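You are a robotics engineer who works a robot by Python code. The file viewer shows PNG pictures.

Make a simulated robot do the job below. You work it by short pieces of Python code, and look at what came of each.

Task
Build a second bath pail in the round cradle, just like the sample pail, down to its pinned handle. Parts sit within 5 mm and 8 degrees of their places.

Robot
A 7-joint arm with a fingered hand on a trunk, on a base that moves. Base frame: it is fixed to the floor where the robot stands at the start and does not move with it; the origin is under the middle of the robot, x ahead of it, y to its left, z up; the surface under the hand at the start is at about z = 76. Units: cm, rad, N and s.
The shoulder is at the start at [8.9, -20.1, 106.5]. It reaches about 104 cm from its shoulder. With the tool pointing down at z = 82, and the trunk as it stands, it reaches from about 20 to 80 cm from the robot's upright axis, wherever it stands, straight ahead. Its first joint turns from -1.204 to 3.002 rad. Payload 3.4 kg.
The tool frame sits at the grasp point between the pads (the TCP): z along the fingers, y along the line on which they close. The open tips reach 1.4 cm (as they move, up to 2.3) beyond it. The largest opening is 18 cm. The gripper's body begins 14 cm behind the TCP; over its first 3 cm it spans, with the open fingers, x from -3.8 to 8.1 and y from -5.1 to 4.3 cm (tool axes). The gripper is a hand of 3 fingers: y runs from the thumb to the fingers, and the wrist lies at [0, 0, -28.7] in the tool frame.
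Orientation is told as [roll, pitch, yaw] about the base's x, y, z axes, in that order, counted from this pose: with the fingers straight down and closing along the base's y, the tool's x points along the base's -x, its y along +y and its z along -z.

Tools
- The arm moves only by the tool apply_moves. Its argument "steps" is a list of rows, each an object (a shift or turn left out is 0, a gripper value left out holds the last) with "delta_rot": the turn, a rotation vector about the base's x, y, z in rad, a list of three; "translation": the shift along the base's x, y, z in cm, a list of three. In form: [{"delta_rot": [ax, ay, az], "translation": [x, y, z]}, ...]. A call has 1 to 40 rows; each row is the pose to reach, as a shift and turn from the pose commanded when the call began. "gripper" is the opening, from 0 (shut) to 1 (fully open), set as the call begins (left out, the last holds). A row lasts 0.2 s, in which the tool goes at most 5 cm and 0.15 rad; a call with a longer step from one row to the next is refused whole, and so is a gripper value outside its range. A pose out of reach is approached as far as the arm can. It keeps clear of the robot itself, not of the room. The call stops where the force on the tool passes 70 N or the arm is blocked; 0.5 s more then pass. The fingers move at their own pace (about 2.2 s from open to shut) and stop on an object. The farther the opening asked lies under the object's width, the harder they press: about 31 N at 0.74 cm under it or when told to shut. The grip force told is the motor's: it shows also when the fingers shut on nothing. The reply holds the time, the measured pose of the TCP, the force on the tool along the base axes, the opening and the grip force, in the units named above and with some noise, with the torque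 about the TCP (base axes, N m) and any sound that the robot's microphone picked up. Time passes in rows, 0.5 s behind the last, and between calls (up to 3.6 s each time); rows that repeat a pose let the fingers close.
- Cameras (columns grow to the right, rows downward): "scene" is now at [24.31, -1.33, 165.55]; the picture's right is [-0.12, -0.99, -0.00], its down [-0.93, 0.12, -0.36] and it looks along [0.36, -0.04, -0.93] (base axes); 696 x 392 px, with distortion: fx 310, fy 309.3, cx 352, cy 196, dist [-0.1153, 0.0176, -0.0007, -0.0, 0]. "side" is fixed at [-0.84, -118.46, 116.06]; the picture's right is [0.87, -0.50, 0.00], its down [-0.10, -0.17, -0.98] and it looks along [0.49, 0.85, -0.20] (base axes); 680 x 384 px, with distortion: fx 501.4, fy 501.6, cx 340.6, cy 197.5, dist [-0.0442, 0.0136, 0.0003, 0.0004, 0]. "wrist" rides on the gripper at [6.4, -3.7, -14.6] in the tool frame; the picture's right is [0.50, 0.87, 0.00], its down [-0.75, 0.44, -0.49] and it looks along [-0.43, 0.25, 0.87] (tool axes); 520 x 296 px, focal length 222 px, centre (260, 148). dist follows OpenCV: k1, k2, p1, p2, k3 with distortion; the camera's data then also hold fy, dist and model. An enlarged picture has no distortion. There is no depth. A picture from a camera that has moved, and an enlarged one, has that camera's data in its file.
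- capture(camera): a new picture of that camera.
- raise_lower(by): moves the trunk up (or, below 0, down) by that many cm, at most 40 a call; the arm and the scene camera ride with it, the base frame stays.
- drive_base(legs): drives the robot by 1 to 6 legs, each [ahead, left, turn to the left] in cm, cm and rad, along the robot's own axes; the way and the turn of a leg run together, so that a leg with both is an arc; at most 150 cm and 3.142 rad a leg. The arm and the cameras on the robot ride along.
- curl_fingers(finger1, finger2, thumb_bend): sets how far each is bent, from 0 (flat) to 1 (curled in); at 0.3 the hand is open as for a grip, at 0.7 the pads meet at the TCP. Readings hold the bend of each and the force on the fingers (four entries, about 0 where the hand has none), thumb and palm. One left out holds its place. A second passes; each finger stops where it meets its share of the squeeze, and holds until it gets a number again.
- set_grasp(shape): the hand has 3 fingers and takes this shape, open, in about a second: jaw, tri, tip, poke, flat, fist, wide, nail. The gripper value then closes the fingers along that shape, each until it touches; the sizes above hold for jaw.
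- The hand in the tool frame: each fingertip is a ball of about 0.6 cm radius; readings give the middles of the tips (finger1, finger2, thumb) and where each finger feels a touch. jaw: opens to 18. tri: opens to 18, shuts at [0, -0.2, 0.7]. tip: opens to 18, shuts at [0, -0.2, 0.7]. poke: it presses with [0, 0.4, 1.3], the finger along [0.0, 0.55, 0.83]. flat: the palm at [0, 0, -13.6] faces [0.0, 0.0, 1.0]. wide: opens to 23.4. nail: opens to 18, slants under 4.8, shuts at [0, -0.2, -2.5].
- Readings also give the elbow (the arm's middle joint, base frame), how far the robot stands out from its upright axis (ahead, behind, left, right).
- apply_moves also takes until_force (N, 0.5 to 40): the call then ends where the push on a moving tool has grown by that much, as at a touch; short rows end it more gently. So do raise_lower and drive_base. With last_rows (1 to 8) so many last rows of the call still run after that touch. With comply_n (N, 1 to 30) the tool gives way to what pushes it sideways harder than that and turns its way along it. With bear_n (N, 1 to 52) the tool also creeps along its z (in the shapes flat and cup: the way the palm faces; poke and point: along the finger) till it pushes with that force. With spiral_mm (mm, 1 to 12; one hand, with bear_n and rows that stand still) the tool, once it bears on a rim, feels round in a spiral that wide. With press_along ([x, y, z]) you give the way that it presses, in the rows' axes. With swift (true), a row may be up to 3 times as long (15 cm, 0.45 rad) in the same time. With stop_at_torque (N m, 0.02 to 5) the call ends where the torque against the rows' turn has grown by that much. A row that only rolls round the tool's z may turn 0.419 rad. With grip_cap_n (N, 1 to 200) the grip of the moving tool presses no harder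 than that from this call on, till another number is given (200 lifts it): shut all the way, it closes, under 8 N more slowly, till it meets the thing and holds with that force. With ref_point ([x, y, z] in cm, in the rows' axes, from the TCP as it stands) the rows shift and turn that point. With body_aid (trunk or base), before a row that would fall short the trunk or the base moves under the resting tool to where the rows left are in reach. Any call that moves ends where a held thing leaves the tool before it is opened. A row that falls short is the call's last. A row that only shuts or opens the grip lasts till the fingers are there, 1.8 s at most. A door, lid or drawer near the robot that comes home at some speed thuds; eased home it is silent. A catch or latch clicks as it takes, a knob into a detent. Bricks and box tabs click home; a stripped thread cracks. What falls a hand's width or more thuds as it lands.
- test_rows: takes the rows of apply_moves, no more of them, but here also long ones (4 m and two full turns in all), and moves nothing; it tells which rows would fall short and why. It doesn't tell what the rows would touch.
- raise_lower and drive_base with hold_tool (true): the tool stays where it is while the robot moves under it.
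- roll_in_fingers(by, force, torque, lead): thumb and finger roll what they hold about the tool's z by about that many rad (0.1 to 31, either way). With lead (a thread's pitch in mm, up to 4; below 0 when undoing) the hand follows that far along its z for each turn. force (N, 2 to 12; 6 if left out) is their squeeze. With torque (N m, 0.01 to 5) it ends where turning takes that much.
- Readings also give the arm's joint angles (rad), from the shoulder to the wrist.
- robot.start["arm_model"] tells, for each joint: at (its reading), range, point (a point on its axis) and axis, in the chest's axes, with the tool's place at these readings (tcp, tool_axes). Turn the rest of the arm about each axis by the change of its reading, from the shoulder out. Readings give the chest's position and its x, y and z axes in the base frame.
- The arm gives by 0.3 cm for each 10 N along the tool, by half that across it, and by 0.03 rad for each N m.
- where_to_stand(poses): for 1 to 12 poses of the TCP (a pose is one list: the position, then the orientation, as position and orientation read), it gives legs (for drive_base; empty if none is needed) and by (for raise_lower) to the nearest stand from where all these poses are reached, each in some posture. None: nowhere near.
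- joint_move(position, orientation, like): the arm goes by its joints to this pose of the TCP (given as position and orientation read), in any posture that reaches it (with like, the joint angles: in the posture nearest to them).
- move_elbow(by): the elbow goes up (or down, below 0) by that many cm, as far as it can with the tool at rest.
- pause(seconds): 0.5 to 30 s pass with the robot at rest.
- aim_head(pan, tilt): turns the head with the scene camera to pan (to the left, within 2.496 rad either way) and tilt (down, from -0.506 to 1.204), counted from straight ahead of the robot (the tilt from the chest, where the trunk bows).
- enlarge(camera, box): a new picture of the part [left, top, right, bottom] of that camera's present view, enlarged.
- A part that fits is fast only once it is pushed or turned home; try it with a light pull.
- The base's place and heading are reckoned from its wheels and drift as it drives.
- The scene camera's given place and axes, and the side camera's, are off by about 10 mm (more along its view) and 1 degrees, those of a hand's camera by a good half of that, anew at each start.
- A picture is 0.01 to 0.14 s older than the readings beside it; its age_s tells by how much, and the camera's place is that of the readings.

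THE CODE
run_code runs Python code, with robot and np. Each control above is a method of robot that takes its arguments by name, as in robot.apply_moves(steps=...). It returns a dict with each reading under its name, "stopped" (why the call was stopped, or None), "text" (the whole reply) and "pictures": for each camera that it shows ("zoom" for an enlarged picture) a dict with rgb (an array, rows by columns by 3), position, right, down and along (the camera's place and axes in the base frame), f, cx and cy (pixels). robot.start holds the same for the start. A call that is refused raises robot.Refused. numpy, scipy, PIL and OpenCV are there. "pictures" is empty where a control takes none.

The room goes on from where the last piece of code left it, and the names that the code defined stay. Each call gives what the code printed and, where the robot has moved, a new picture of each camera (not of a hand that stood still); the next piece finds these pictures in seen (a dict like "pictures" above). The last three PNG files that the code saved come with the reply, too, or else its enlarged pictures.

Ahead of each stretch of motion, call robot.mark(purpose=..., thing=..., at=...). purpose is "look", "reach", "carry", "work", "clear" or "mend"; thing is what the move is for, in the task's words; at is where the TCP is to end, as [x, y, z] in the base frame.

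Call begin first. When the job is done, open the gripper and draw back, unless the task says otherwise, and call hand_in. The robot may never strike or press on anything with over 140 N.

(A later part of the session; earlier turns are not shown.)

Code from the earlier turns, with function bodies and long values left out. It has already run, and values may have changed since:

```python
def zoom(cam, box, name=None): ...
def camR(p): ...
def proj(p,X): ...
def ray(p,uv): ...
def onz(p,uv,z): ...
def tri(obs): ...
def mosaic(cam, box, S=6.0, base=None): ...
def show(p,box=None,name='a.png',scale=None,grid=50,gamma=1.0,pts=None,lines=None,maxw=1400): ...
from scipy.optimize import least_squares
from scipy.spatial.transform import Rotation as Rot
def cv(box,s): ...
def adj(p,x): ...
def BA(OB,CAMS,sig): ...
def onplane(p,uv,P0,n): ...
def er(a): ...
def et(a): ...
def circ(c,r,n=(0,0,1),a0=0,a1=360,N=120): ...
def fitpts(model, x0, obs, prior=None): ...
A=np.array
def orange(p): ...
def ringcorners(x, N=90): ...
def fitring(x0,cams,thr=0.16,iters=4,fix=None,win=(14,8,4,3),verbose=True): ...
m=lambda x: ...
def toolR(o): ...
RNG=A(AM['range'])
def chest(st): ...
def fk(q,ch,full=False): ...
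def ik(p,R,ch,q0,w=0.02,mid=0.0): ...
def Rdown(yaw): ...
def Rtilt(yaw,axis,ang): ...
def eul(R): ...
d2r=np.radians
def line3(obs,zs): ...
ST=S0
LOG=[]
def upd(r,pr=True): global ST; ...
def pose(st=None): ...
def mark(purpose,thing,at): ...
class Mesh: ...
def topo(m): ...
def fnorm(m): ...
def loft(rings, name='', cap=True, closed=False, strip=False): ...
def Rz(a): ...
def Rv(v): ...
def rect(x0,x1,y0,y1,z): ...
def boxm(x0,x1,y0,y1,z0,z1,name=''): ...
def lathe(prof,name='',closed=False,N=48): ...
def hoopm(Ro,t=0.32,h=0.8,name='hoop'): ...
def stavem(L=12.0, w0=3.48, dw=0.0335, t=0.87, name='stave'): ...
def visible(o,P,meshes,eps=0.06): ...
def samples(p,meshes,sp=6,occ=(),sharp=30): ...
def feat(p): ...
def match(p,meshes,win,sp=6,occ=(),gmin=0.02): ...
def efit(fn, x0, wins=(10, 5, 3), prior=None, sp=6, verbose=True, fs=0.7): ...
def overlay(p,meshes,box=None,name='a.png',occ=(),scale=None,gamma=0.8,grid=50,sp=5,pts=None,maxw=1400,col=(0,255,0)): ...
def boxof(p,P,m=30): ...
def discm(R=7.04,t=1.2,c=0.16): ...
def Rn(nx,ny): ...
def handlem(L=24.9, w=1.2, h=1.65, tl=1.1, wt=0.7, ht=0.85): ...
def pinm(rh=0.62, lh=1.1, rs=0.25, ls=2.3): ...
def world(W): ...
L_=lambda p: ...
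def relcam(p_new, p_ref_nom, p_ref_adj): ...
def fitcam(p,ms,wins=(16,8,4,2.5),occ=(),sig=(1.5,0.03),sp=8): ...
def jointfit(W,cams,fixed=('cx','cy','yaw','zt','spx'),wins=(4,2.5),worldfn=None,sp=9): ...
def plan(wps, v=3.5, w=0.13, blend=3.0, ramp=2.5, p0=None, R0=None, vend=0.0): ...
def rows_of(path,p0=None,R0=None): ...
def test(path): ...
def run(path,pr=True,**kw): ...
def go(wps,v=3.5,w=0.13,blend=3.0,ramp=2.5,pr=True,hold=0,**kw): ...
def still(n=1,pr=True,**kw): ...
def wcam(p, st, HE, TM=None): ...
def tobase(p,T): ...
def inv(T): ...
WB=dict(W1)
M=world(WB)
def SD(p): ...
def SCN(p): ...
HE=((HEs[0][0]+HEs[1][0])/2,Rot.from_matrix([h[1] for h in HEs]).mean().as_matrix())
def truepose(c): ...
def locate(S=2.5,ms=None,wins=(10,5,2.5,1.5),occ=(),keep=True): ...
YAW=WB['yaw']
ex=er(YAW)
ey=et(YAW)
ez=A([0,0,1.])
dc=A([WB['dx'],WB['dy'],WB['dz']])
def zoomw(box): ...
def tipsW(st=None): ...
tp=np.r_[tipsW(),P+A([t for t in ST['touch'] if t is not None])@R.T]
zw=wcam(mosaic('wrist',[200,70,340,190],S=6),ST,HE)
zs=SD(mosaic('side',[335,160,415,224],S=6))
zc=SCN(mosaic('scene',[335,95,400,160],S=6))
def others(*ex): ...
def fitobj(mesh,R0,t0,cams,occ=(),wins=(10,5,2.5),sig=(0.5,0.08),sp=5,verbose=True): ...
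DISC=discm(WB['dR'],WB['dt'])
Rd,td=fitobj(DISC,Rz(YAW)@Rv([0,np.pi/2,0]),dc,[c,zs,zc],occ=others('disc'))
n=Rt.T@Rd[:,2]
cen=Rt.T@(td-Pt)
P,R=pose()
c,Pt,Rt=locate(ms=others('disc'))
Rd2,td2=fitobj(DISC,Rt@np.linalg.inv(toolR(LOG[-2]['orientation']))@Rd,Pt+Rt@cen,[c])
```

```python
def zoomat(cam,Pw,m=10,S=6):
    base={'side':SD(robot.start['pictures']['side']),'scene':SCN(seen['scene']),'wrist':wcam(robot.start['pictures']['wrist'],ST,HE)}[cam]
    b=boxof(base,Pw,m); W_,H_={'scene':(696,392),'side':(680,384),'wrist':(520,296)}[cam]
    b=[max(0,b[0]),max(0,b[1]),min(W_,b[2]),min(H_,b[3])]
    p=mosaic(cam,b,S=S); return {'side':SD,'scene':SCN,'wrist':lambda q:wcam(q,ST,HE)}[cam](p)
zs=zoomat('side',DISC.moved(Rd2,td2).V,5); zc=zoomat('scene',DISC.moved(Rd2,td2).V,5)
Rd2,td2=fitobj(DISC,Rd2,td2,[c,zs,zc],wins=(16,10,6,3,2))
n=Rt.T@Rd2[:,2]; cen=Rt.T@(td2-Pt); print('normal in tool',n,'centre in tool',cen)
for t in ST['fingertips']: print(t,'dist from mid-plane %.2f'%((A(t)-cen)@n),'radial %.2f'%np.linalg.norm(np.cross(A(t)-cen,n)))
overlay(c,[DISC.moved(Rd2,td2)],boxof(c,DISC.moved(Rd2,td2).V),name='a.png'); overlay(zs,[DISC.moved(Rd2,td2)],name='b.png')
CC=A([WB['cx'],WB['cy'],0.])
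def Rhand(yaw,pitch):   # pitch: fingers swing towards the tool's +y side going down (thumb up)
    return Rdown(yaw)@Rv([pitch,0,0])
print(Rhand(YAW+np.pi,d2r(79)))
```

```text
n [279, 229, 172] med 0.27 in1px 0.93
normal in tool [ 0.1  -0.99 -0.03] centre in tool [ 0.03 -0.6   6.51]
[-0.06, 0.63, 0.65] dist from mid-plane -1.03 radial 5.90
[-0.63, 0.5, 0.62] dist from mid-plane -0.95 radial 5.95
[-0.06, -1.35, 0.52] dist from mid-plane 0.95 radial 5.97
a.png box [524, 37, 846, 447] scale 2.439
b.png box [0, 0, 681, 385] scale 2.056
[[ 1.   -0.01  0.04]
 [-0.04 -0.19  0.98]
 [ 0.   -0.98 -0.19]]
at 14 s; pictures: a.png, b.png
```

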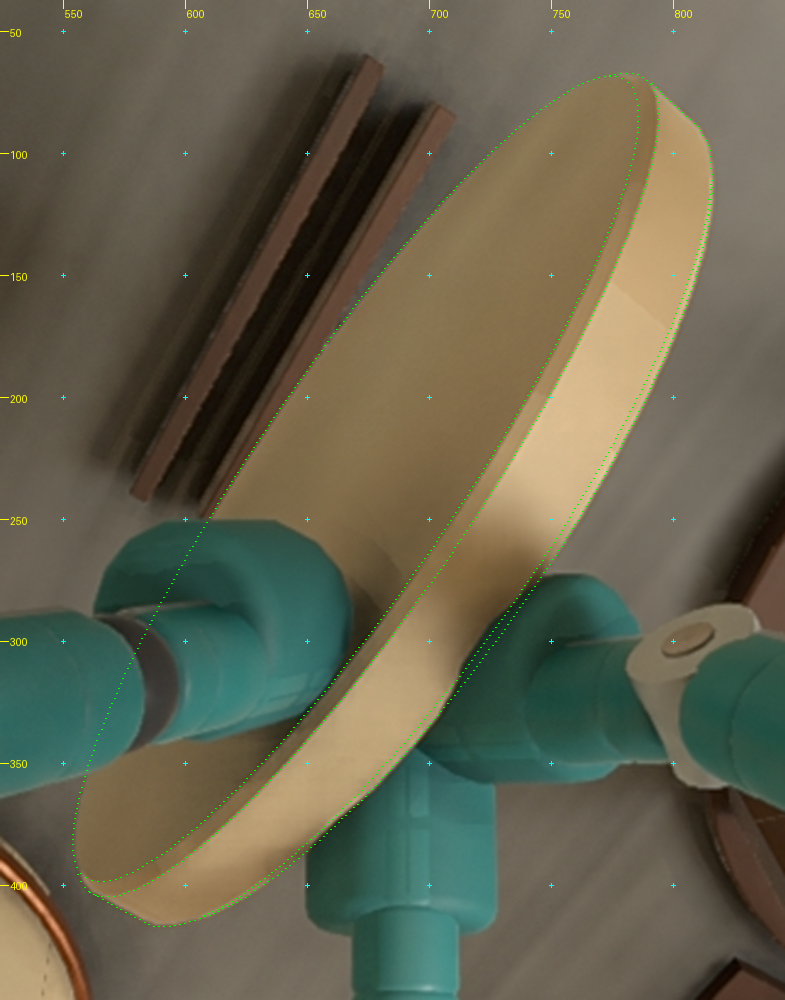

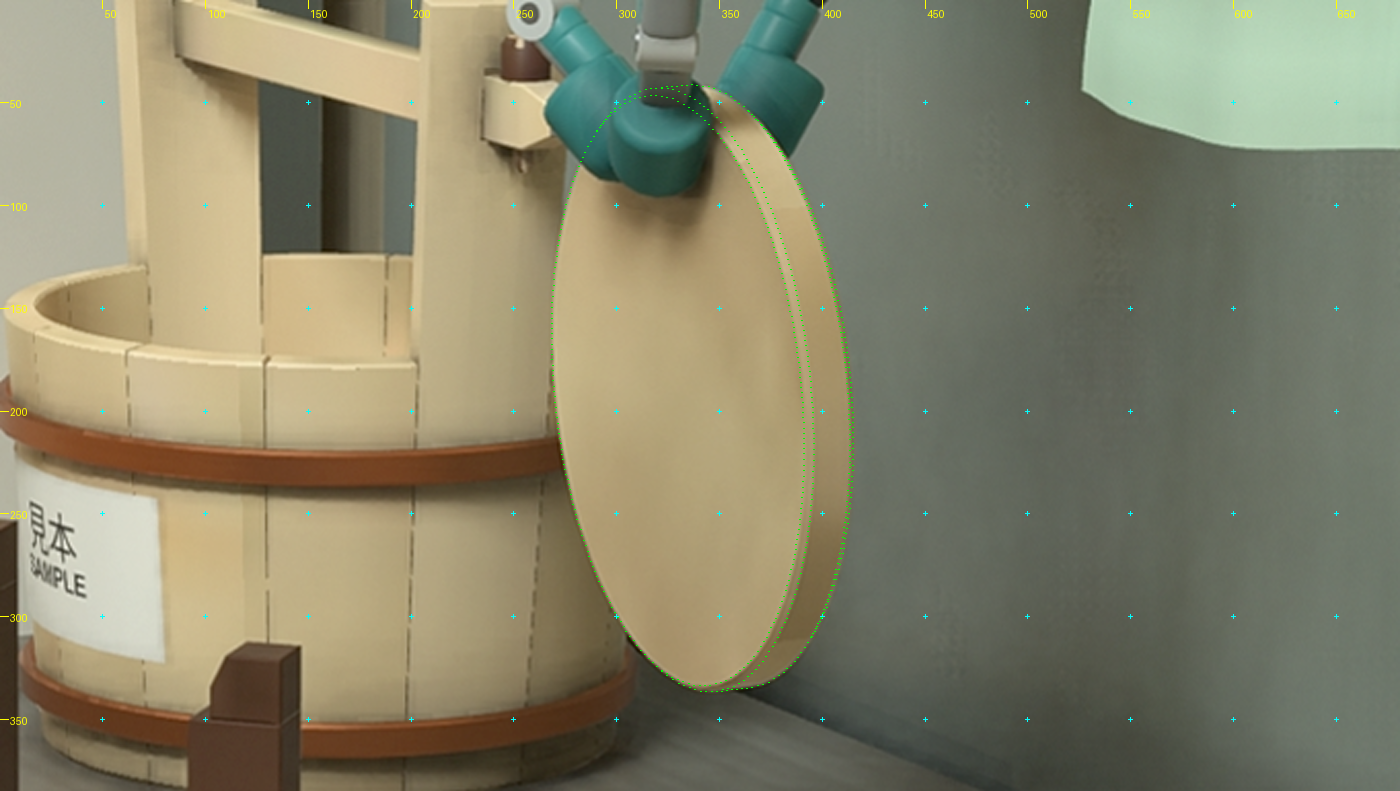

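```python
def byref(pc,R,off): return (A(pc,float)-R@off,R)
off=cen.copy()
wps=[byref([69,-1.5,96],Rhand(d2r(110),d2r(6)),off),byref([61,-2,97],Rhand(d2r(135),d2r(18)),off),byref([55,-2.2,97],Rhand(d2r(157),d2r(38)),off),byref([53.45,-2.25,94.5],Rhand(d2r(170),d2r(60)),off),byref([53.45,-2.25,91],Rhand(YAW+np.pi,d2r(78)),off)]
path=plan(wps,v=3,w=0.10,blend=4); test(path)
CH=chest(ST); q=A(ST['joint angles'])
for p,R in path[::2]:
    q,e=ik(p,R,CH,q,w=0.3,mid=0.3); pts=fk(q,CH,True)[2]; print(p,'wrist',p-28.7*R[:,2],'elbow',pts[3],q,'%.2f'%e)
```

```text
25 rows: every row is in reach
fingertips at the last pose, as now bent (base frame): [[53.2, -8.3, 91.1], [52.6, -8.2, 91.2], [53.2, -7.9, 92.9]]
[76.03 -0.41 97.  ] wrist [ 75.83  -0.54 125.7 ] elbow [ 47.46 -21.86 122.03] [ 1.82  0.5  -1.61  1.05 -1.47  1.66  0.57] 0.00
[72.75 -1.   99.16] wrist [ 71.47  -1.38 127.82] elbow [ 45.52 -25.36 122.84] [ 1.85  0.61 -1.58  1.25 -1.47  1.66  0.52] 0.00
[ 68.58  -1.77 101.82] wrist [ 65.96  -2.71 130.39] elbow [ 42.91 -29.06 123.51] [ 1.88  0.72 -1.54  1.46 -1.47  1.67  0.43] 0.00
[ 64.95  -2.53 102.61] wrist [ 60.73  -5.12 130.88] elbow [ 39.81 -32.85 122.71] [ 1.87  0.85 -1.48  1.65 -1.46  1.63  0.33] 0.00
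[ 61.5   -3.29 102.85] wrist [ 55.91  -8.01 130.6 ] elbow [ 36.24 -36.3  121.34] [ 1.84  0.98 -1.42  1.81 -1.45  1.57  0.19] 0.00
[ 58.43  -4.11 102.85] wrist [ 51.83 -11.67 129.73] elbow [ 31.85 -39.46 119.61] [ 1.77  1.13 -1.36  1.94 -1.41  1.49  0.02] 0.00
[ 56.2   -5.05 102.39] wrist [ 49.02 -16.43 127.74] elbow [ 26.38 -42.17 117.77] [ 1.67  1.29 -1.3   2.02 -1.32  1.35 -0.22] 0.00
[ 54.    -5.98 101.91] wrist [ 46.91 -21.05 125.29] elbow [ 20.73 -43.86 116.88] [ 1.56  1.44 -1.27  2.06 -1.19  1.21 -0.52] 0.00
[ 52.98  -6.82 100.46] wrist [ 46.53 -25.82 120.99] elbow [ 16.34 -44.55 116.73] [ 1.43  1.56 -1.32  2.05 -0.98  1.05 -0.9 ] 0.00
[52.62 -7.6  98.5 ] wrist [ 47.31 -30.17 115.41] elbow [ 14.5  -44.68 116.68] [ 1.3   1.61 -1.4   1.99 -0.72  0.97 -1.32] 0.00
[52.55 -8.22 96.1 ] wrist [ 48.81 -33.68 108.82] elbow [ 15.2  -44.63 115.82] [ 1.18  1.58 -1.46  1.9  -0.45  0.99 -1.71] 0.00
[52.96 -8.58 93.08] wrist [ 50.95 -36.05 101.14] elbow [ 17.9  -44.2  113.33] [ 1.04  1.49 -1.48  1.77 -0.24  1.09 -2.01] 0.00
[53.14 -8.74 91.77] wrist [ 51.94 -36.78  97.74] elbow [ 19.29 -43.8  111.67] [ 0.97  1.43 -1.46  1.69 -0.18  1.17 -2.1 ] 0.00
at 14 s; pictures: scene, wrist, side
```

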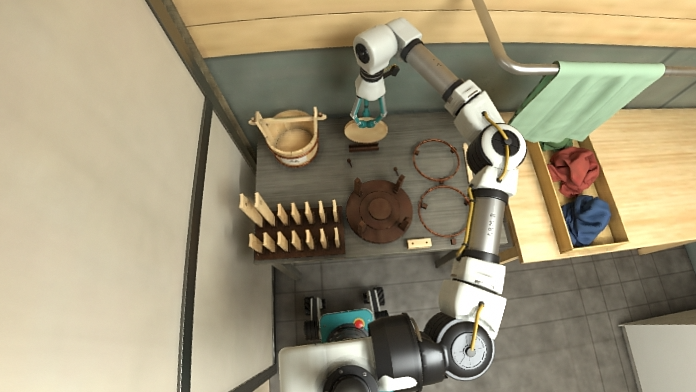

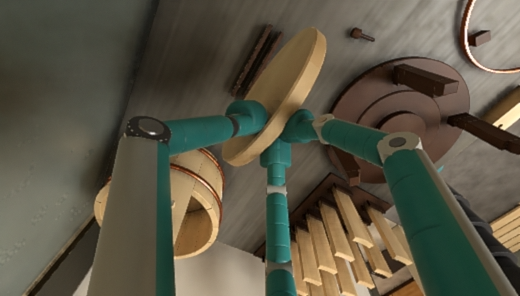

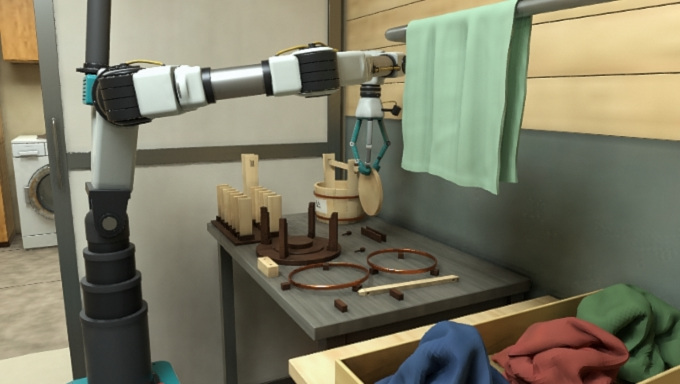

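```python
mark('carry','bottom disc of the pail',path[-1][0])
Rdt=Rt.T@Rd2
r=run(path+[path[-1]])
del M['disc']
c,Pt,Rt=locate()
D0=DISC.moved(Rt@Rdt,Pt+Rt@cen); zs=zoomat('side',D0.V,12); zc=zoomat('scene',D0.V,8)
Rd2,td2=fitobj(DISC,Rt@Rdt,Pt+Rt@cen,[c,zs,zc],wins=(24,16,10,6,3,2),sig=(1,0.2))
n=Rt.T@Rd2[:,2]; cen=Rt.T@(td2-Pt); print('normal in tool',n,'centre in tool',cen,'world',td2,Rd2[:,2])
for t in ST['fingertips']: print(t,'dist from mid-plane %.2f'%((A(t)-cen)@n),'radial %.2f'%np.linalg.norm(np.cross(A(t)-cen,n)))
overlay(c,[DISC.moved(Rd2,td2)]+others(),name='a.png'); overlay(zs,[DISC.moved(Rd2,td2)],name='b.png')
```

```text
t 19.4 stop None 
 pos [53.14, -8.62, 91.72] ori [-1.357, -0.001, 3.095] F [0.7, 0.1, -1.4] M [-0.04, 0.0, 0.0] w 1.2 gf 30.5 
 tips [[-0.06, 0.63, 0.65], [-0.63, 0.5, 0.62], [-0.09, -1.26, 0.47]] ff [0.0, 0.0, 0.1, 0.0, 30.8, 0.1] 
 q [1.203, 1.452, -1.723, 1.733, -0.148, 1.127, -2.126] elbow [19.6, -43.88, 113.29]
 extra {'touch': [None, None, [-0.08, -1.08, 0.48]], "joints allow a turn about the tool's z of": [5.236, -0.873]}
n [1338] med 0.41 in1px 0.88
true-reported [ 0.17 -0.02  0.11] [0.01 0.21 0.15]
n [285, 110, 295] med 0.40 in1px 0.87
normal in tool [ 0.14 -0.99 -0.02] centre in tool [ 0.15 -0.45  6.53] world [53.74 -2.18 90.88] [0.15 0.19 0.97]
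[-0.06, 0.63, 0.65] dist from mid-plane -1.00 radial 5.89
[-0.63, 0.5, 0.62] dist from mid-plane -0.96 radial 5.96
[-0.09, -1.26, 0.47] dist from mid-plane 0.86 radial 6.06
a.png box [0, 0, 1300, 740] scale 1.077
b.png box [0, 0, 681, 385] scale 2.056
at 19 s; pictures: scene, wrist, side, a.png, b.png
```

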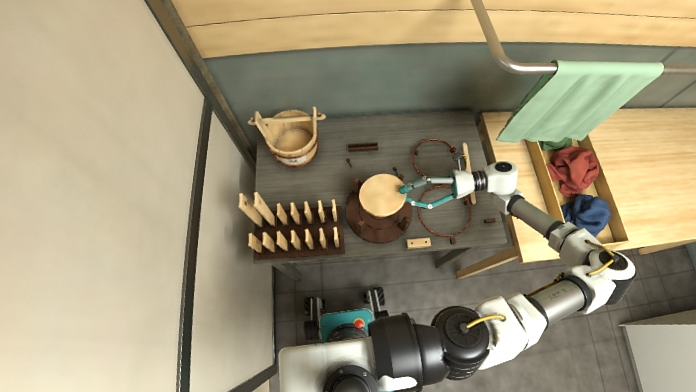

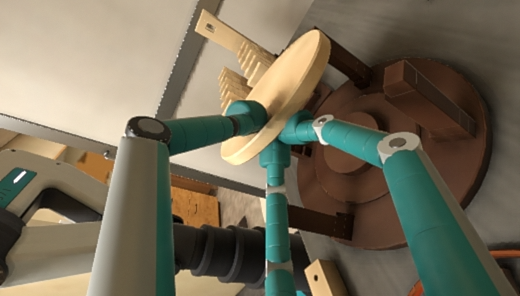

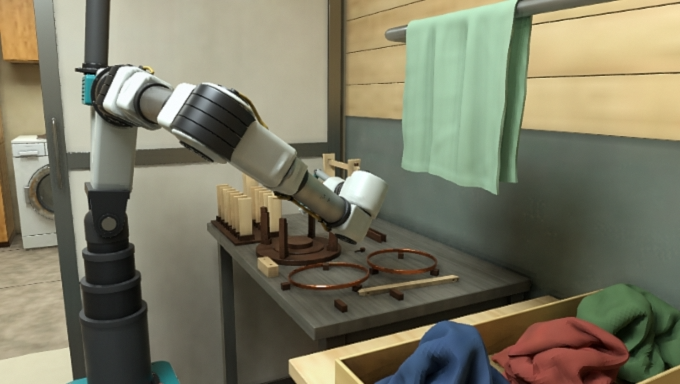

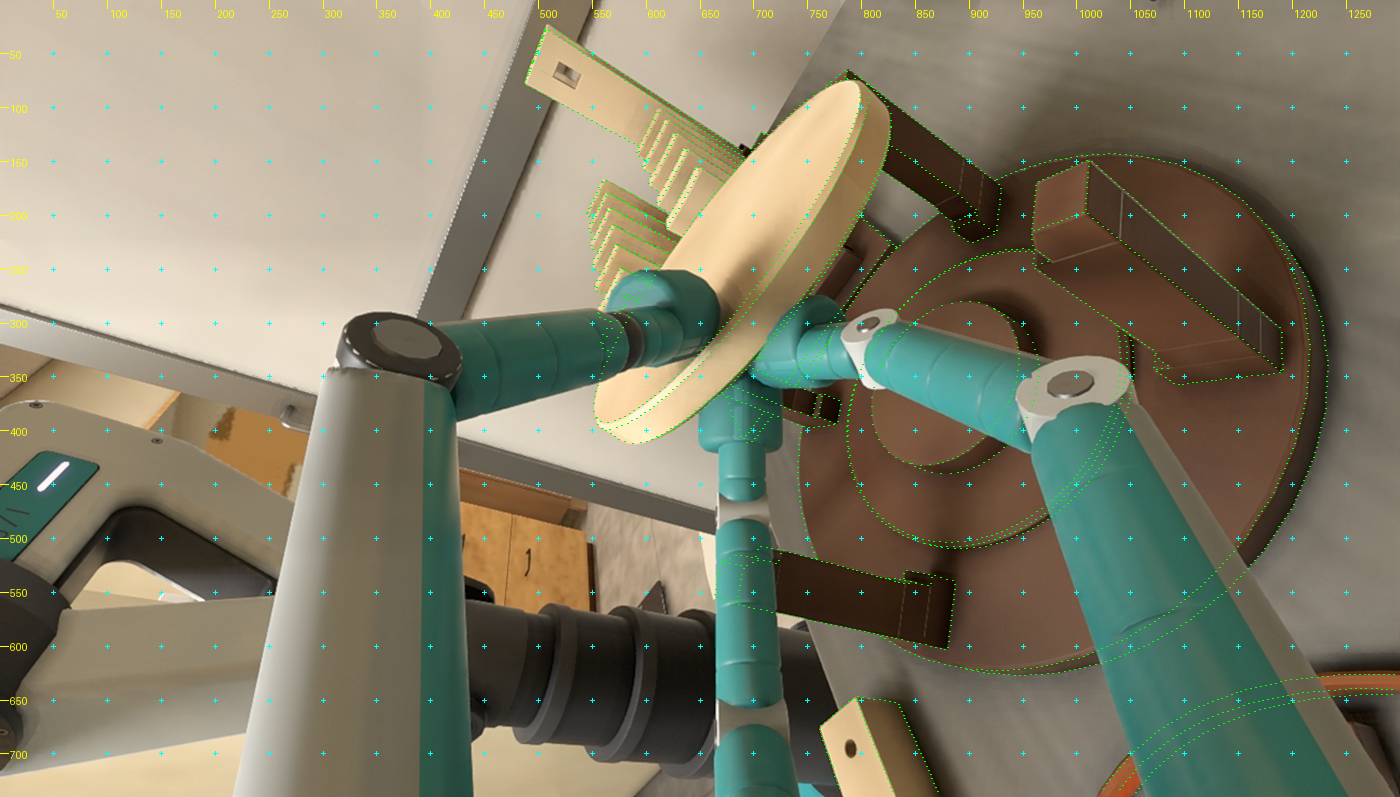

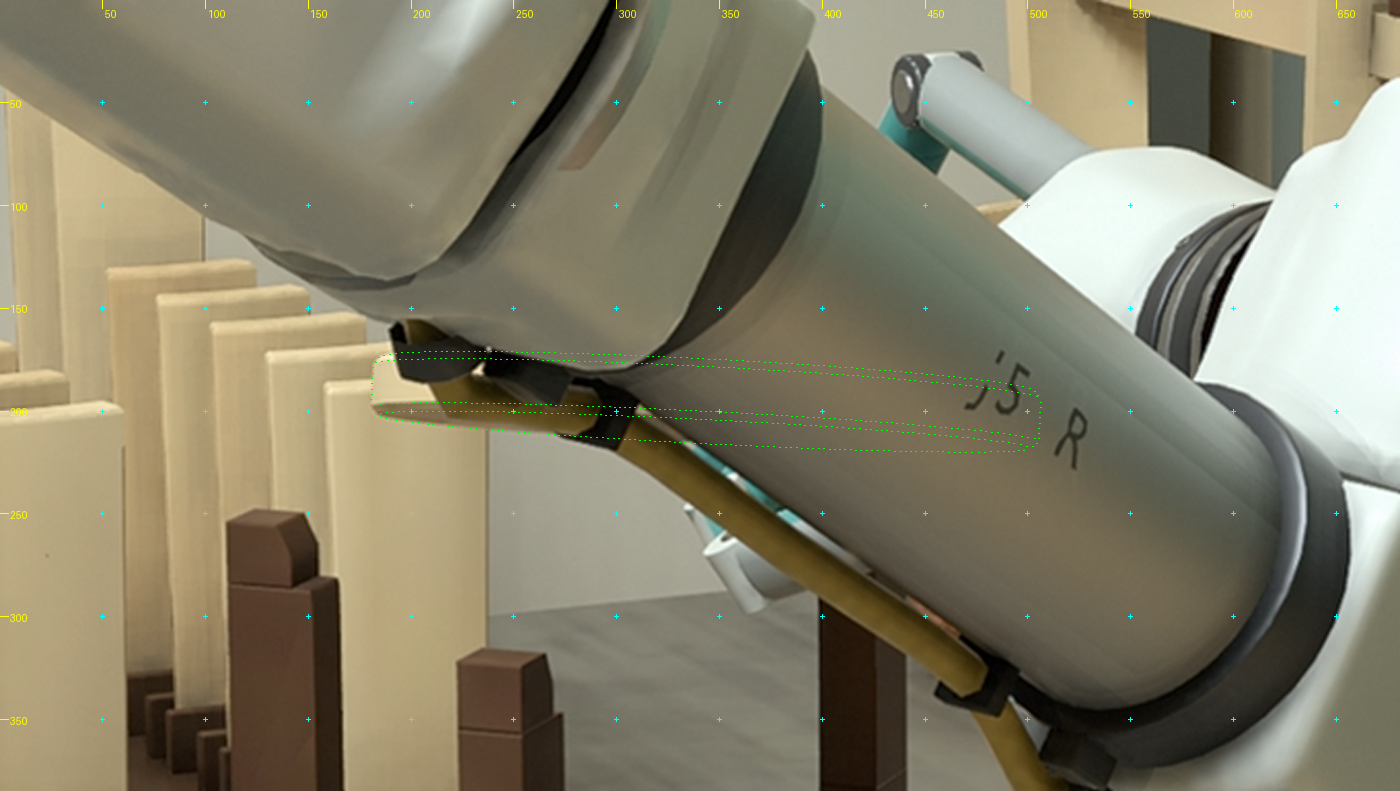

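```python
def armgeo(q=None,ch=None,P=None):
    q=A(ST['joint angles']) if q is None else q; ch=ch or chest(ST)
    p,R,pts,axs=fk(q,ch,True); d=(pose()[0] if P is None else P)-p; pts=pts+d*np.linspace(0,1,7)[:,None]**.5
    wc=p+d-28.7*R[:,2]; e=pts[4]+axs[4]*((wc-pts[4])@axs[4]); u=(e-wc)/np.linalg.norm(e-wc)
    return dict(wc=wc,fe=e,u=u,fa=axs[4],elbow=pts[3],pts=pts)
g=armgeo(); print(g)
zs=SD(mosaic('side',[280,150,400,260],S=4)); zc=SCN(mosaic('scene',[440,140,560,230],S=4))
ln=[A([g['wc'],g['wc']+g['u']*11]),A([g['fe'],g['fe']-g['fa']*25]),A([g['wc'],pose()[0]])]+[circ(g['wc']+g['u']*11,4.2,g['u']),circ(g['wc']-g['u']*4,4.2,g['u'])]
show(zs,name='a.png',lines=ln); show(zc,name='b.png',lines=ln)
```

```text
{'wc': array([ 51.75, -36.61,  97.92]), 'fe': array([ 48.23, -37.61,  92.43]), 'u': array([-0.53, -0.15, -0.83]), 'fa': array([ 0.78,  0.28, -0.55]), 'elbow': array([ 19.54, -44.42, 112.66]), 'pts': array([[ 12.62,   1.03, 116.82],
       [ 12.73,  -6.55, 116.7 ],
       [ 14.01, -18.04, 116.02],
       [ 19.54, -44.42, 112.66],
       [ 29.24, -44.36, 105.86],
       [ 51.73, -36.61,  97.95],
       [ 52.02, -31.26,  96.74]])}
a.png box [0, 0, 680, 441] scale 2.059
b.png box [0, 0, 768, 430] scale 1.823
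at 19 s; pictures: a.png, b.png
```

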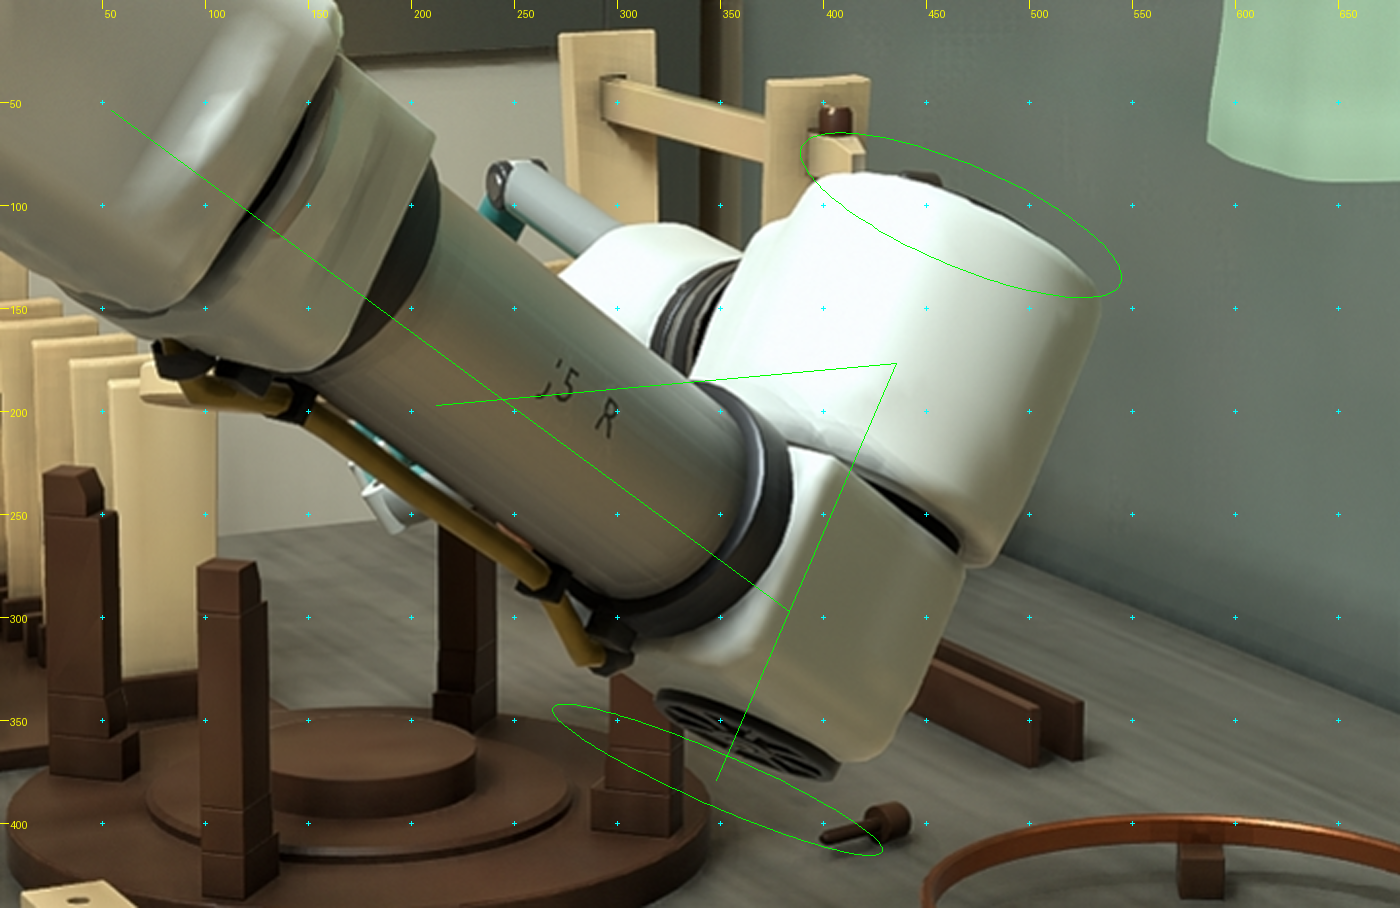

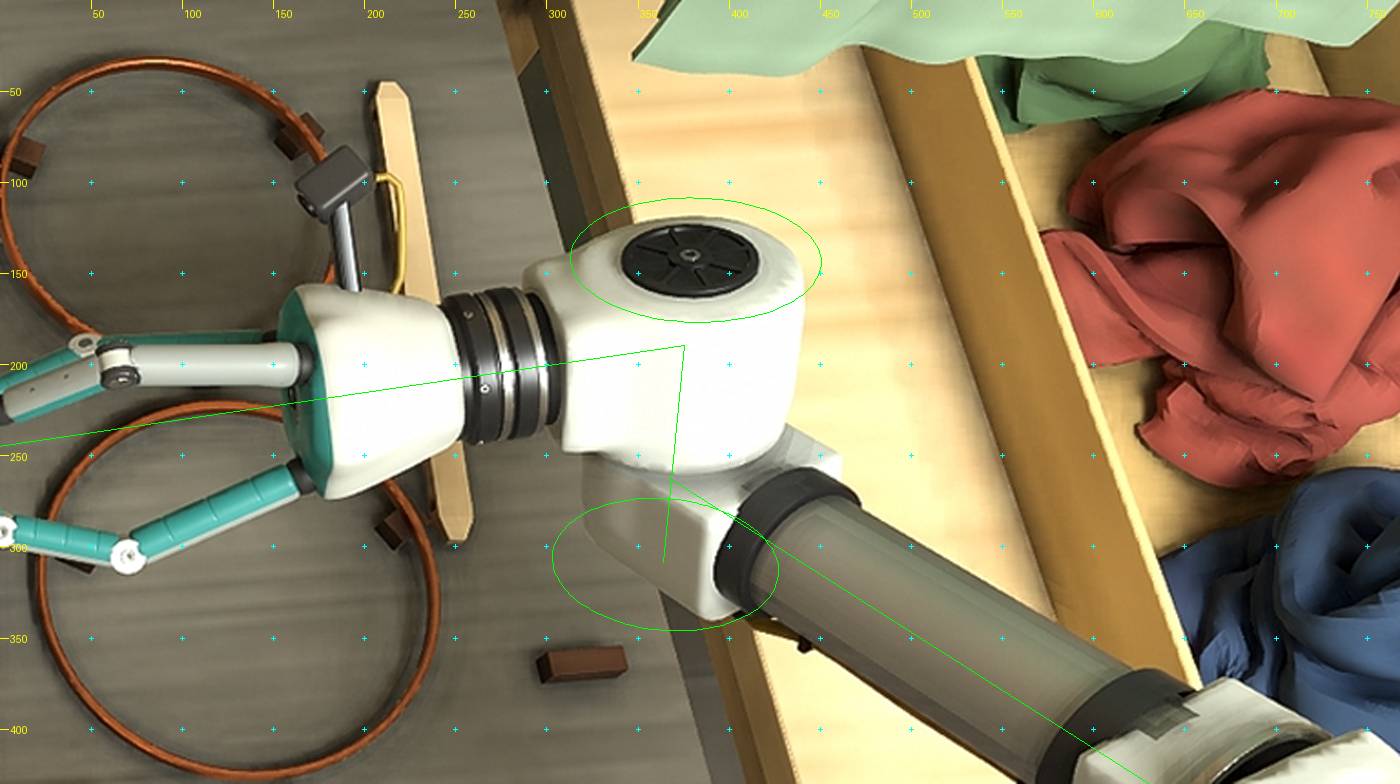

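```python
Rdt=Rt.T@Rd2; nt=n*np.sign((Rt@n)[2]); E=Pt-pose()[0]
best=[]
for roll in(-3,3):
    Rg=Rhand(YAW+np.pi,d2r(75))@Rv([0,0,d2r(roll)]); nw=Rg@nt; best.append((abs(nw@ex),roll,Rg,nw))
_,roll,Rg,nw=min(best,key=lambda a:a[0]); tilt=np.arccos(nw[2]); print(roll,nw,np.degrees(tilt))
dirn=A([nw[0],nw[1],0]); dirn/=np.linalg.norm(dirn)
edge=CC+dirn*WB['Rp']+ez*WB['zp']
pc=CC+0.05*ey; pc[2]=edge[2]+(WB['dt']/2-(pc[:2]-edge[:2])@nw[:2])/nw[2]-0.05
tgt=pc-Rg@cen-E; print('disc centre',pc,'tcp',tgt,'wrist',tgt-28.7*Rg[:,2])
q,e=ik(tgt,Rg,chest(ST),A(ST['joint angles']),w=0.3); g=armgeo(q,P=tgt); print(q,g['u'],'lowest',g['wc'][2]+9.8*g['u'][2]-3.8*np.sqrt(1-g['u'][2]**2))
mark('carry','bottom disc of the pail',tgt)
r=go([(tgt+[0,0,5],Rg),(tgt+[0,0,1.2],Rg,2.0),(tgt,Rg,0.6)],v=2.5,blend=1,hold=1)
g=armgeo(); print('lowest',g['wc'][2]+9.8*g['u'][2]-3.8*np.sqrt(1-g['u'][2]**2))
c,Pt,Rt=locate()
Rd2,td2=fitobj(DISC,Rt@Rdt,Pt+Rt@cen,[c],wins=(16,10,6,3,2),sig=(1,0.2),occ=others()); print(td2,Rd2[:,2])
overlay(c,[DISC.moved(Rd2,td2)]+others(),name='a.png')
```

```text
-3 [0.1  0.24 0.97] 15.00350858131782
disc centre [53.45 -2.2  80.95] tcp [52.88 -8.59 82.09] wrist [ 51.69 -36.29  89.51]
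[ 1.08  1.34 -1.77  1.59 -0.12  1.11 -2.35] [-0.67 -0.17 -0.72] lowest 79.79360686378199
t 21.4 stop None 
 pos [52.84, -8.74, 82.15] ori [-1.308, 0.051, 3.118] F [0.4, -0.3, -0.1] M [-0.06, -0.01, 0.03] w 1.2 gf 30.9 
 tips [[-0.06, 0.63, 0.65], [-0.63, 0.5, 0.62], [-0.09, -1.26, 0.47]] ff [0.0, 0.0, 0.1, 0.0, 31.0, 0.1] 
 q [1.176, 1.351, -1.869, 1.618, -0.112, 1.098, -2.354] elbow [22.36, -43.14, 110.17]
 extra {'touch': [None, None, [0.09, -1.06, 0.47]], "joints allow a turn about the tool's z of": [5.411, -0.698]}
lowest 80.02806929113024
n [1559] med 0.48 in1px 0.85
true-reported [0.29 0.06 0.15] [0.16 0.37 0.17]
n [247] med 0.24 in1px 0.94
[53.42 -2.24 81.04] [0.11 0.24 0.97]
a.png box [0, 0, 1300, 740] scale 1.077
at 21 s; pictures: scene, wrist, side, a.png
```

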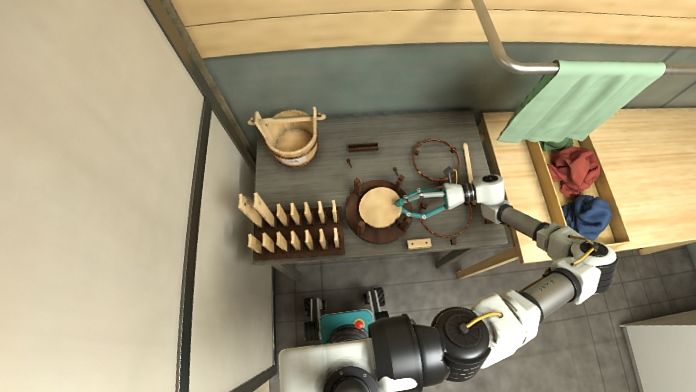

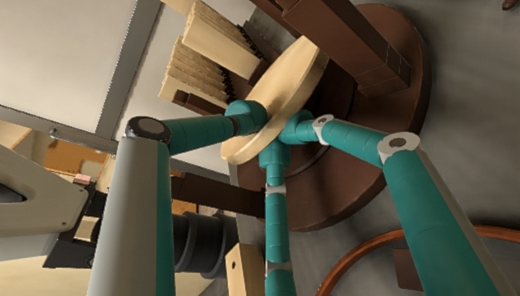

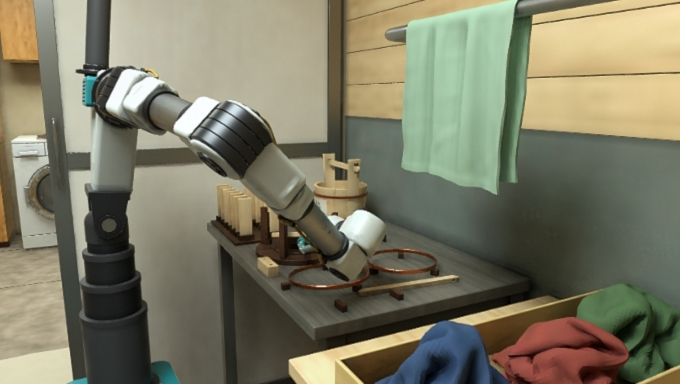

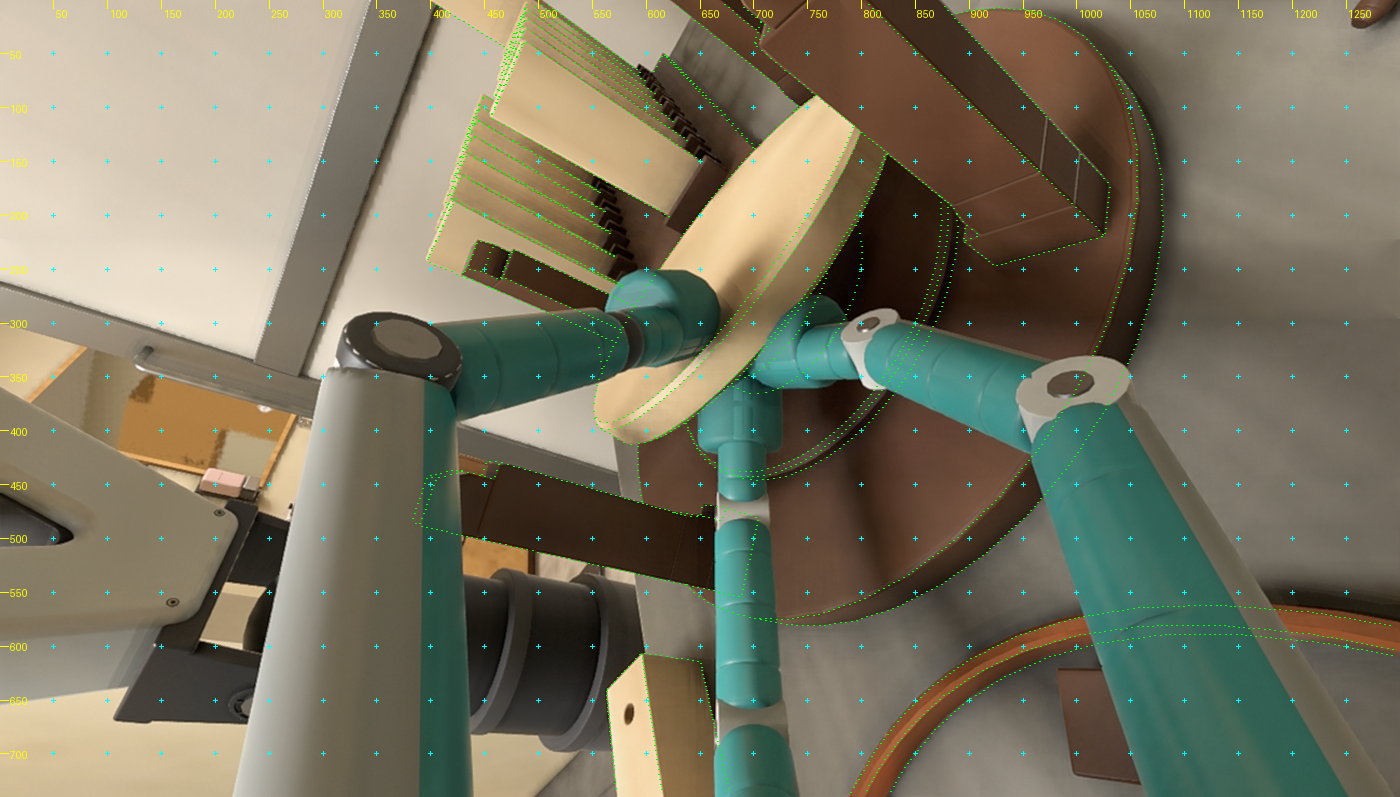

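```python
P,R=pose(); Rg=Rhand(YAW+np.pi,d2r(73.5)); tgt=P+[0,0,-1.0]
mark('clear','bottom disc of the pail',tgt)
r=go([(tgt,Rg)],v=0.35,w=0.03,ramp=1,gripper=0.44,hold=1)
c,Pt,Rt=locate()
D0=DISC.moved(np.eye(3),CC+ez*80); zc=zoomat('scene',D0.V,8)
Rd2,td2=fitobj(DISC,np.eye(3),CC+ez*80,[c,zc],wins=(24,16,10,6,3,2),sig=(1,0.2),occ=others()); print(td2,Rd2[:,2],td2-CC); print(tipsW()+Pt-pose()[0]-td2)
overlay(c,[DISC.moved(Rd2,td2)],name='a.png',occ=others()); overlay(zc,[DISC.moved(Rd2,td2)]+others(),name='b.png')
```

```text
t 22.9 stop None 
 pos [52.88, -8.59, 81.22] ori [-1.287, 0.003, 3.099] F [0.2, 0.1, 0.0] M [0.0, -0.01, 0.0] w 8.13 gf 0.1 
 tips [[3.83, 2.35, 0.68], [-4.0, 2.25, 0.69], [0.01, -4.73, 0.72]] ff [0.2, 0.0, 0.0, 0.0, 0.0, 0.0] 
 q [1.171, 1.347, -1.874, 1.618, -0.12, 1.073, -2.307] elbow [22.72, -42.86, 110.14]
 extra {"joints allow a turn about the tool's z of": [5.411, -0.698]}
n [1424] med 0.49 in1px 0.85
true-reported [ 0.23 -0.    0.1 ] [0.16 0.42 0.15]
n [283, 285] med 0.31 in1px 0.88
[53.91 -2.15 79.99] [ 0. -0.  1.] [ 0.46  0.1  79.99]
[[ 3.03 -6.61 -1.11]
 [-4.79 -6.24 -1.04]
 [-0.72 -4.43  5.67]]
a.png box [0, 0, 1300, 740] scale 1.077
b.png box [0, 0, 709, 397] scale 1.975
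at 23 s; pictures: scene, wrist, side, a.png, b.png
```

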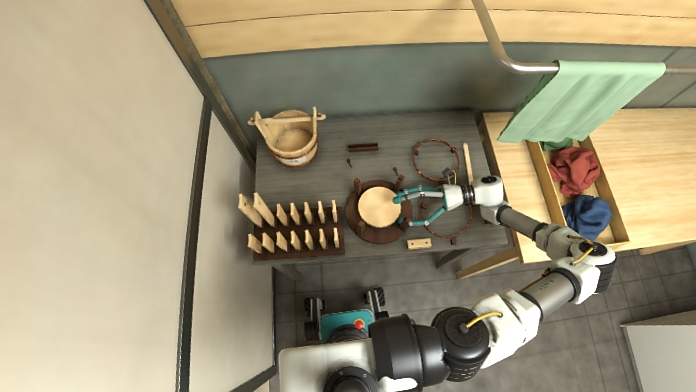

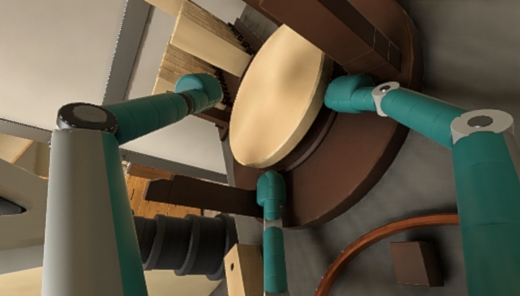

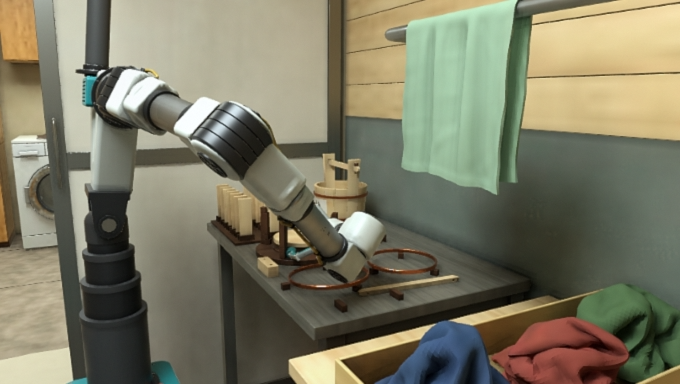

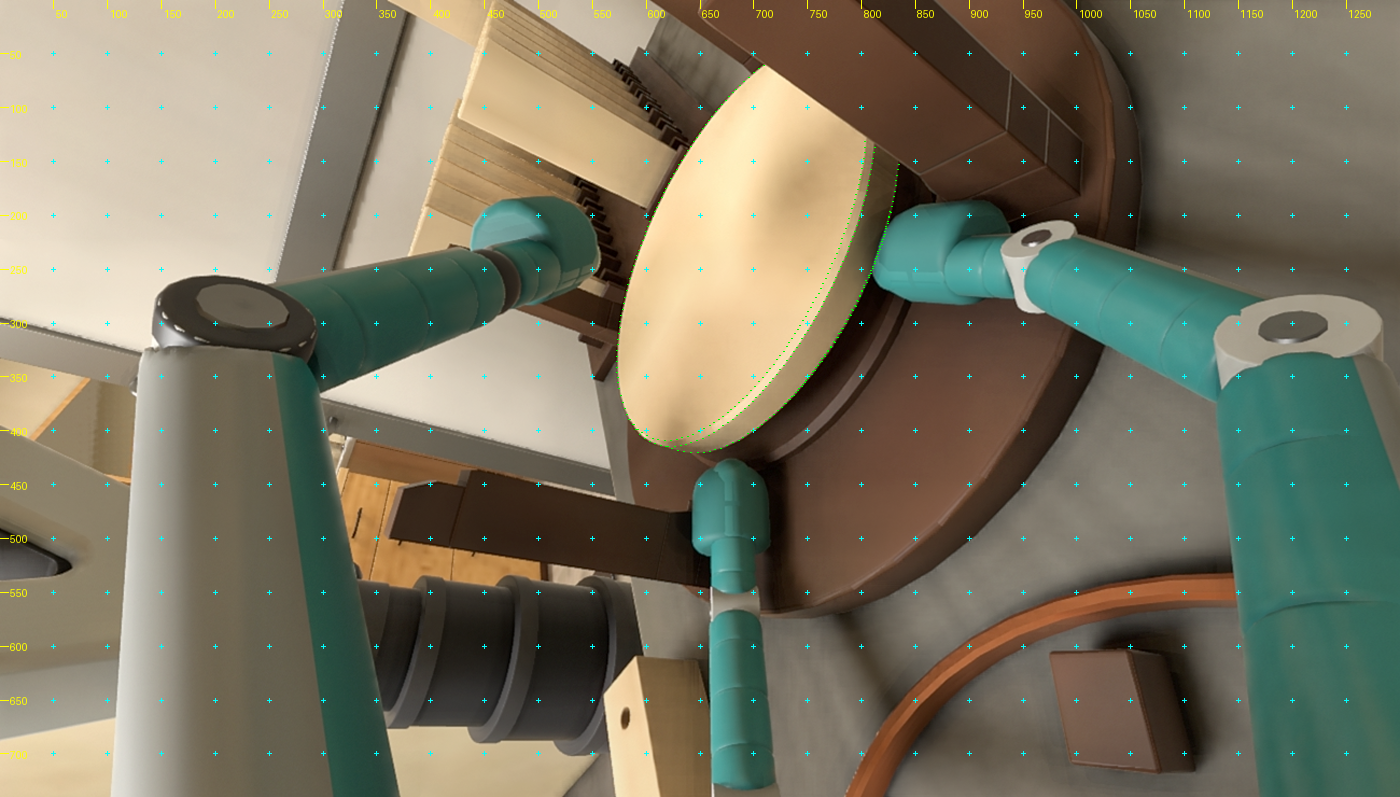

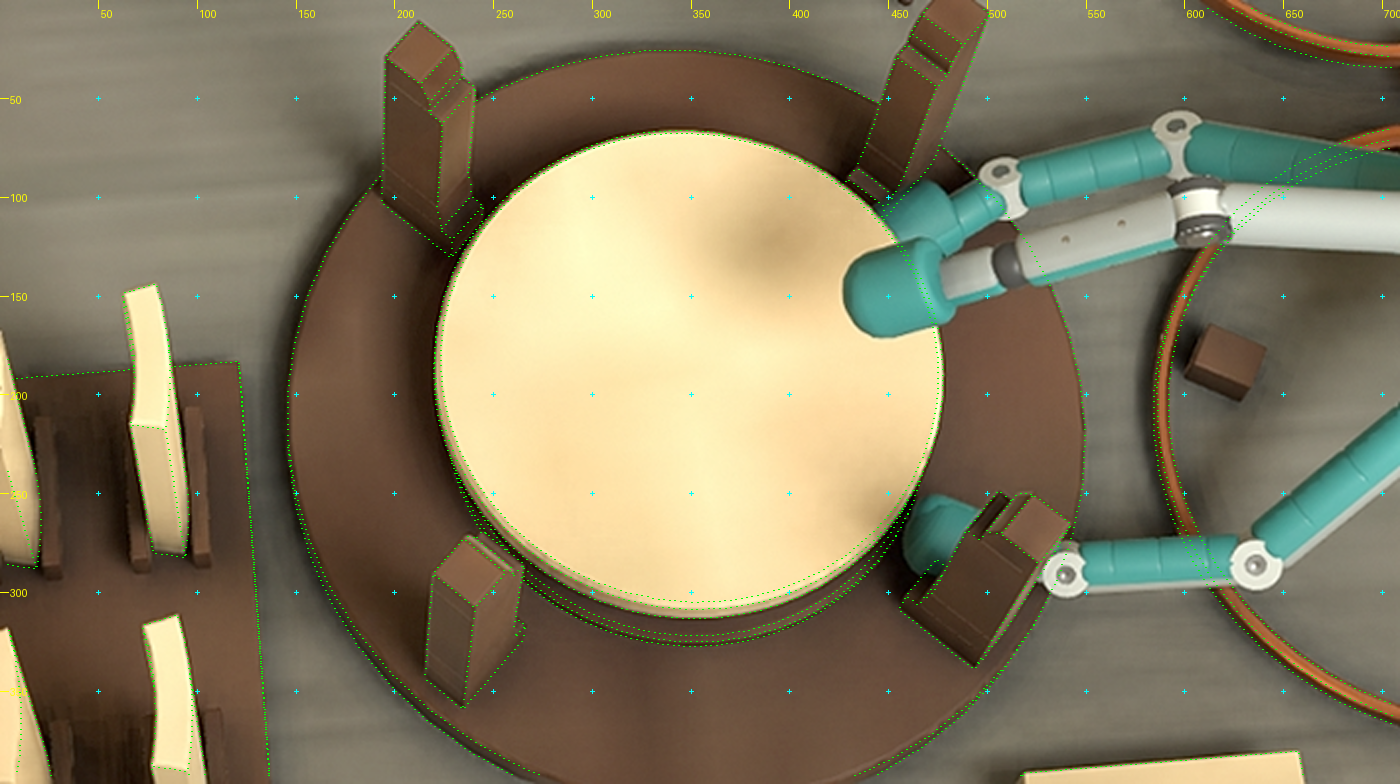

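```python
M['disc']=DISC.moved(Rd2,td2); DISCP=td2.copy()
zc=SCN(mosaic('scene',[490,50,610,150],S=5)); zs=SD(mosaic('side',[380,10,450,185],S=5))
show(zc,name='a.png'); show(zs,name='b.png')
def armpts(g):
    L=[(g['wc']+g['u']*s,3.8) for s in np.linspace(-1,7.0,9)]+[(g['wc']+g['u']*8.0,2.6)]
    Lf=np.linalg.norm(g['elbow']-g['fe'])
    L+=[(g['fe']-g['fa']*s,3.7 if s<17 else 5.2) for s in np.arange(0,Lf-6,1.5)]+[(g['elbow'],7.5)]
    return L
def segd(p,a,b):
    a=A(a,float);b=A(b,float); t=np.clip((p-a)@(b-a)/((b-a)@(b-a)),0,1); return np.linalg.norm(p-a-t*(b-a))
def clear_towel(g):
    lo=A([60,-66,101.5]); hi=A([68,-35.8,133]); d=[]
    for p,r in armpts(g):
        d.append((np.linalg.norm(np.maximum(0,np.maximum(lo-p,p-hi)))-r,min(segd(p,[64,-26.5,130],[95,-27,130]),segd(p,[64,-26.5,130],[62,-90,130]))-r-1.4))
    return A(d).min(0)
def ik_el(p,R,ch,q0,ey_):
    def res(q):
        a,b,pts,_=fk(q,ch,True); return np.r_[(a-p),30*Rot.from_matrix(b@R.T).as_rotvec(),0.3*(pts[3][1]-ey_),0.01*(q-q0)]
    s=least_squares(res,np.clip(q0,RNG[:,0]+.03,RNG[:,1]-.03),bounds=(RNG[:,0]+.02,RNG[:,1]-.02)); return s.x,np.linalg.norm(s.fun[:6])
hs=A([WB['hsx'],WB['hsy'],WB['hsz']]); print(hs)
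for tl in(0,4.5):
  Rg=Rv([-d2r(tl),0,0])@Rdown(d2r(117.5)); p=hs+[0,0.2,0.1]
  for ey_ in(-35,-30,-25,-20,-15,-10):
    q,e=ik_el(p,Rg,chest(ST),A([1.7,0.5,-1.2,1.2,-1.5,1.3,0]),ey_); g=armgeo(q,P=p); print(tl,ey_,q,'%.2f'%e,g['elbow'],clear_towel(g))
```

```text
a.png box [0, 0, 854, 594] scale 1.639
b.png box [0, 0, 691, 883] scale 1.133
[ 69.85 -25.75  78.05]
0 -35 [ 1.09  0.9  -0.83  1.22 -1.99  1.69 -0.32] 0.00 [ 35.5  -35.   104.09] [-1.75 17.95]
0 -30 [ 0.85  0.68 -0.25  1.27 -2.42  1.94 -0.48] 0.00 [ 35.8  -30.    96.45] [-0.07 17.95]
0 -25 [ 0.82  0.6  -0.12  1.28 -2.56  1.99 -0.55] 0.33 [ 36.02 -27.92  94.77] [-0.32 17.96]
0 -20 [ 0.81  0.58 -0.08  1.28 -2.61  1.99 -0.58] 0.89 [ 35.94 -27.22  94.52] [-0.43 17.97]
0 -15 [ 0.8   0.55 -0.04  1.28 -2.66  1.99 -0.61] 1.53 [ 35.83 -26.3   94.18] [-0.51 17.98]
0 -10 [ 0.79  0.5   0.03  1.28 -2.74  1.99 -0.66] 2.36 [ 35.69 -24.92  93.69] [-0.49 17.99]
4.5 -35 [ 1.15  0.9  -0.95  1.25 -2.01  1.68 -0.25] 0.00 [ 36.12 -35.   105.3 ] [-0.38 17.7 ]
4.5 -30 [ 0.87  0.69 -0.31  1.3  -2.46  1.94 -0.44] 0.00 [ 36.04 -30.    96.73] [ 1.53 17.7 ]
4.5 -25 [ 0.83  0.61 -0.19  1.32 -2.59  1.99 -0.51] 0.36 [ 36.13 -28.07  95.06] [ 1.91 17.75]
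4.5 -20 [ 0.82  0.59 -0.15  1.31 -2.63  1.99 -0.54] 0.92 [ 36.01 -27.32  94.75] [ 1.8  17.82]
4.5 -15 [ 0.81  0.55 -0.1   1.31 -2.69  1.99 -0.58] 1.60 [ 35.86 -26.3   94.31] [ 1.71 17.89]
4.5 -10 [ 0.79  0.5  -0.01  1.32 -2.79  1.99 -0.64] 2.57 [ 35.62 -24.54  93.56] [ 1.71 18.  ]
at 23 s; pictures: a.png, b.png
```

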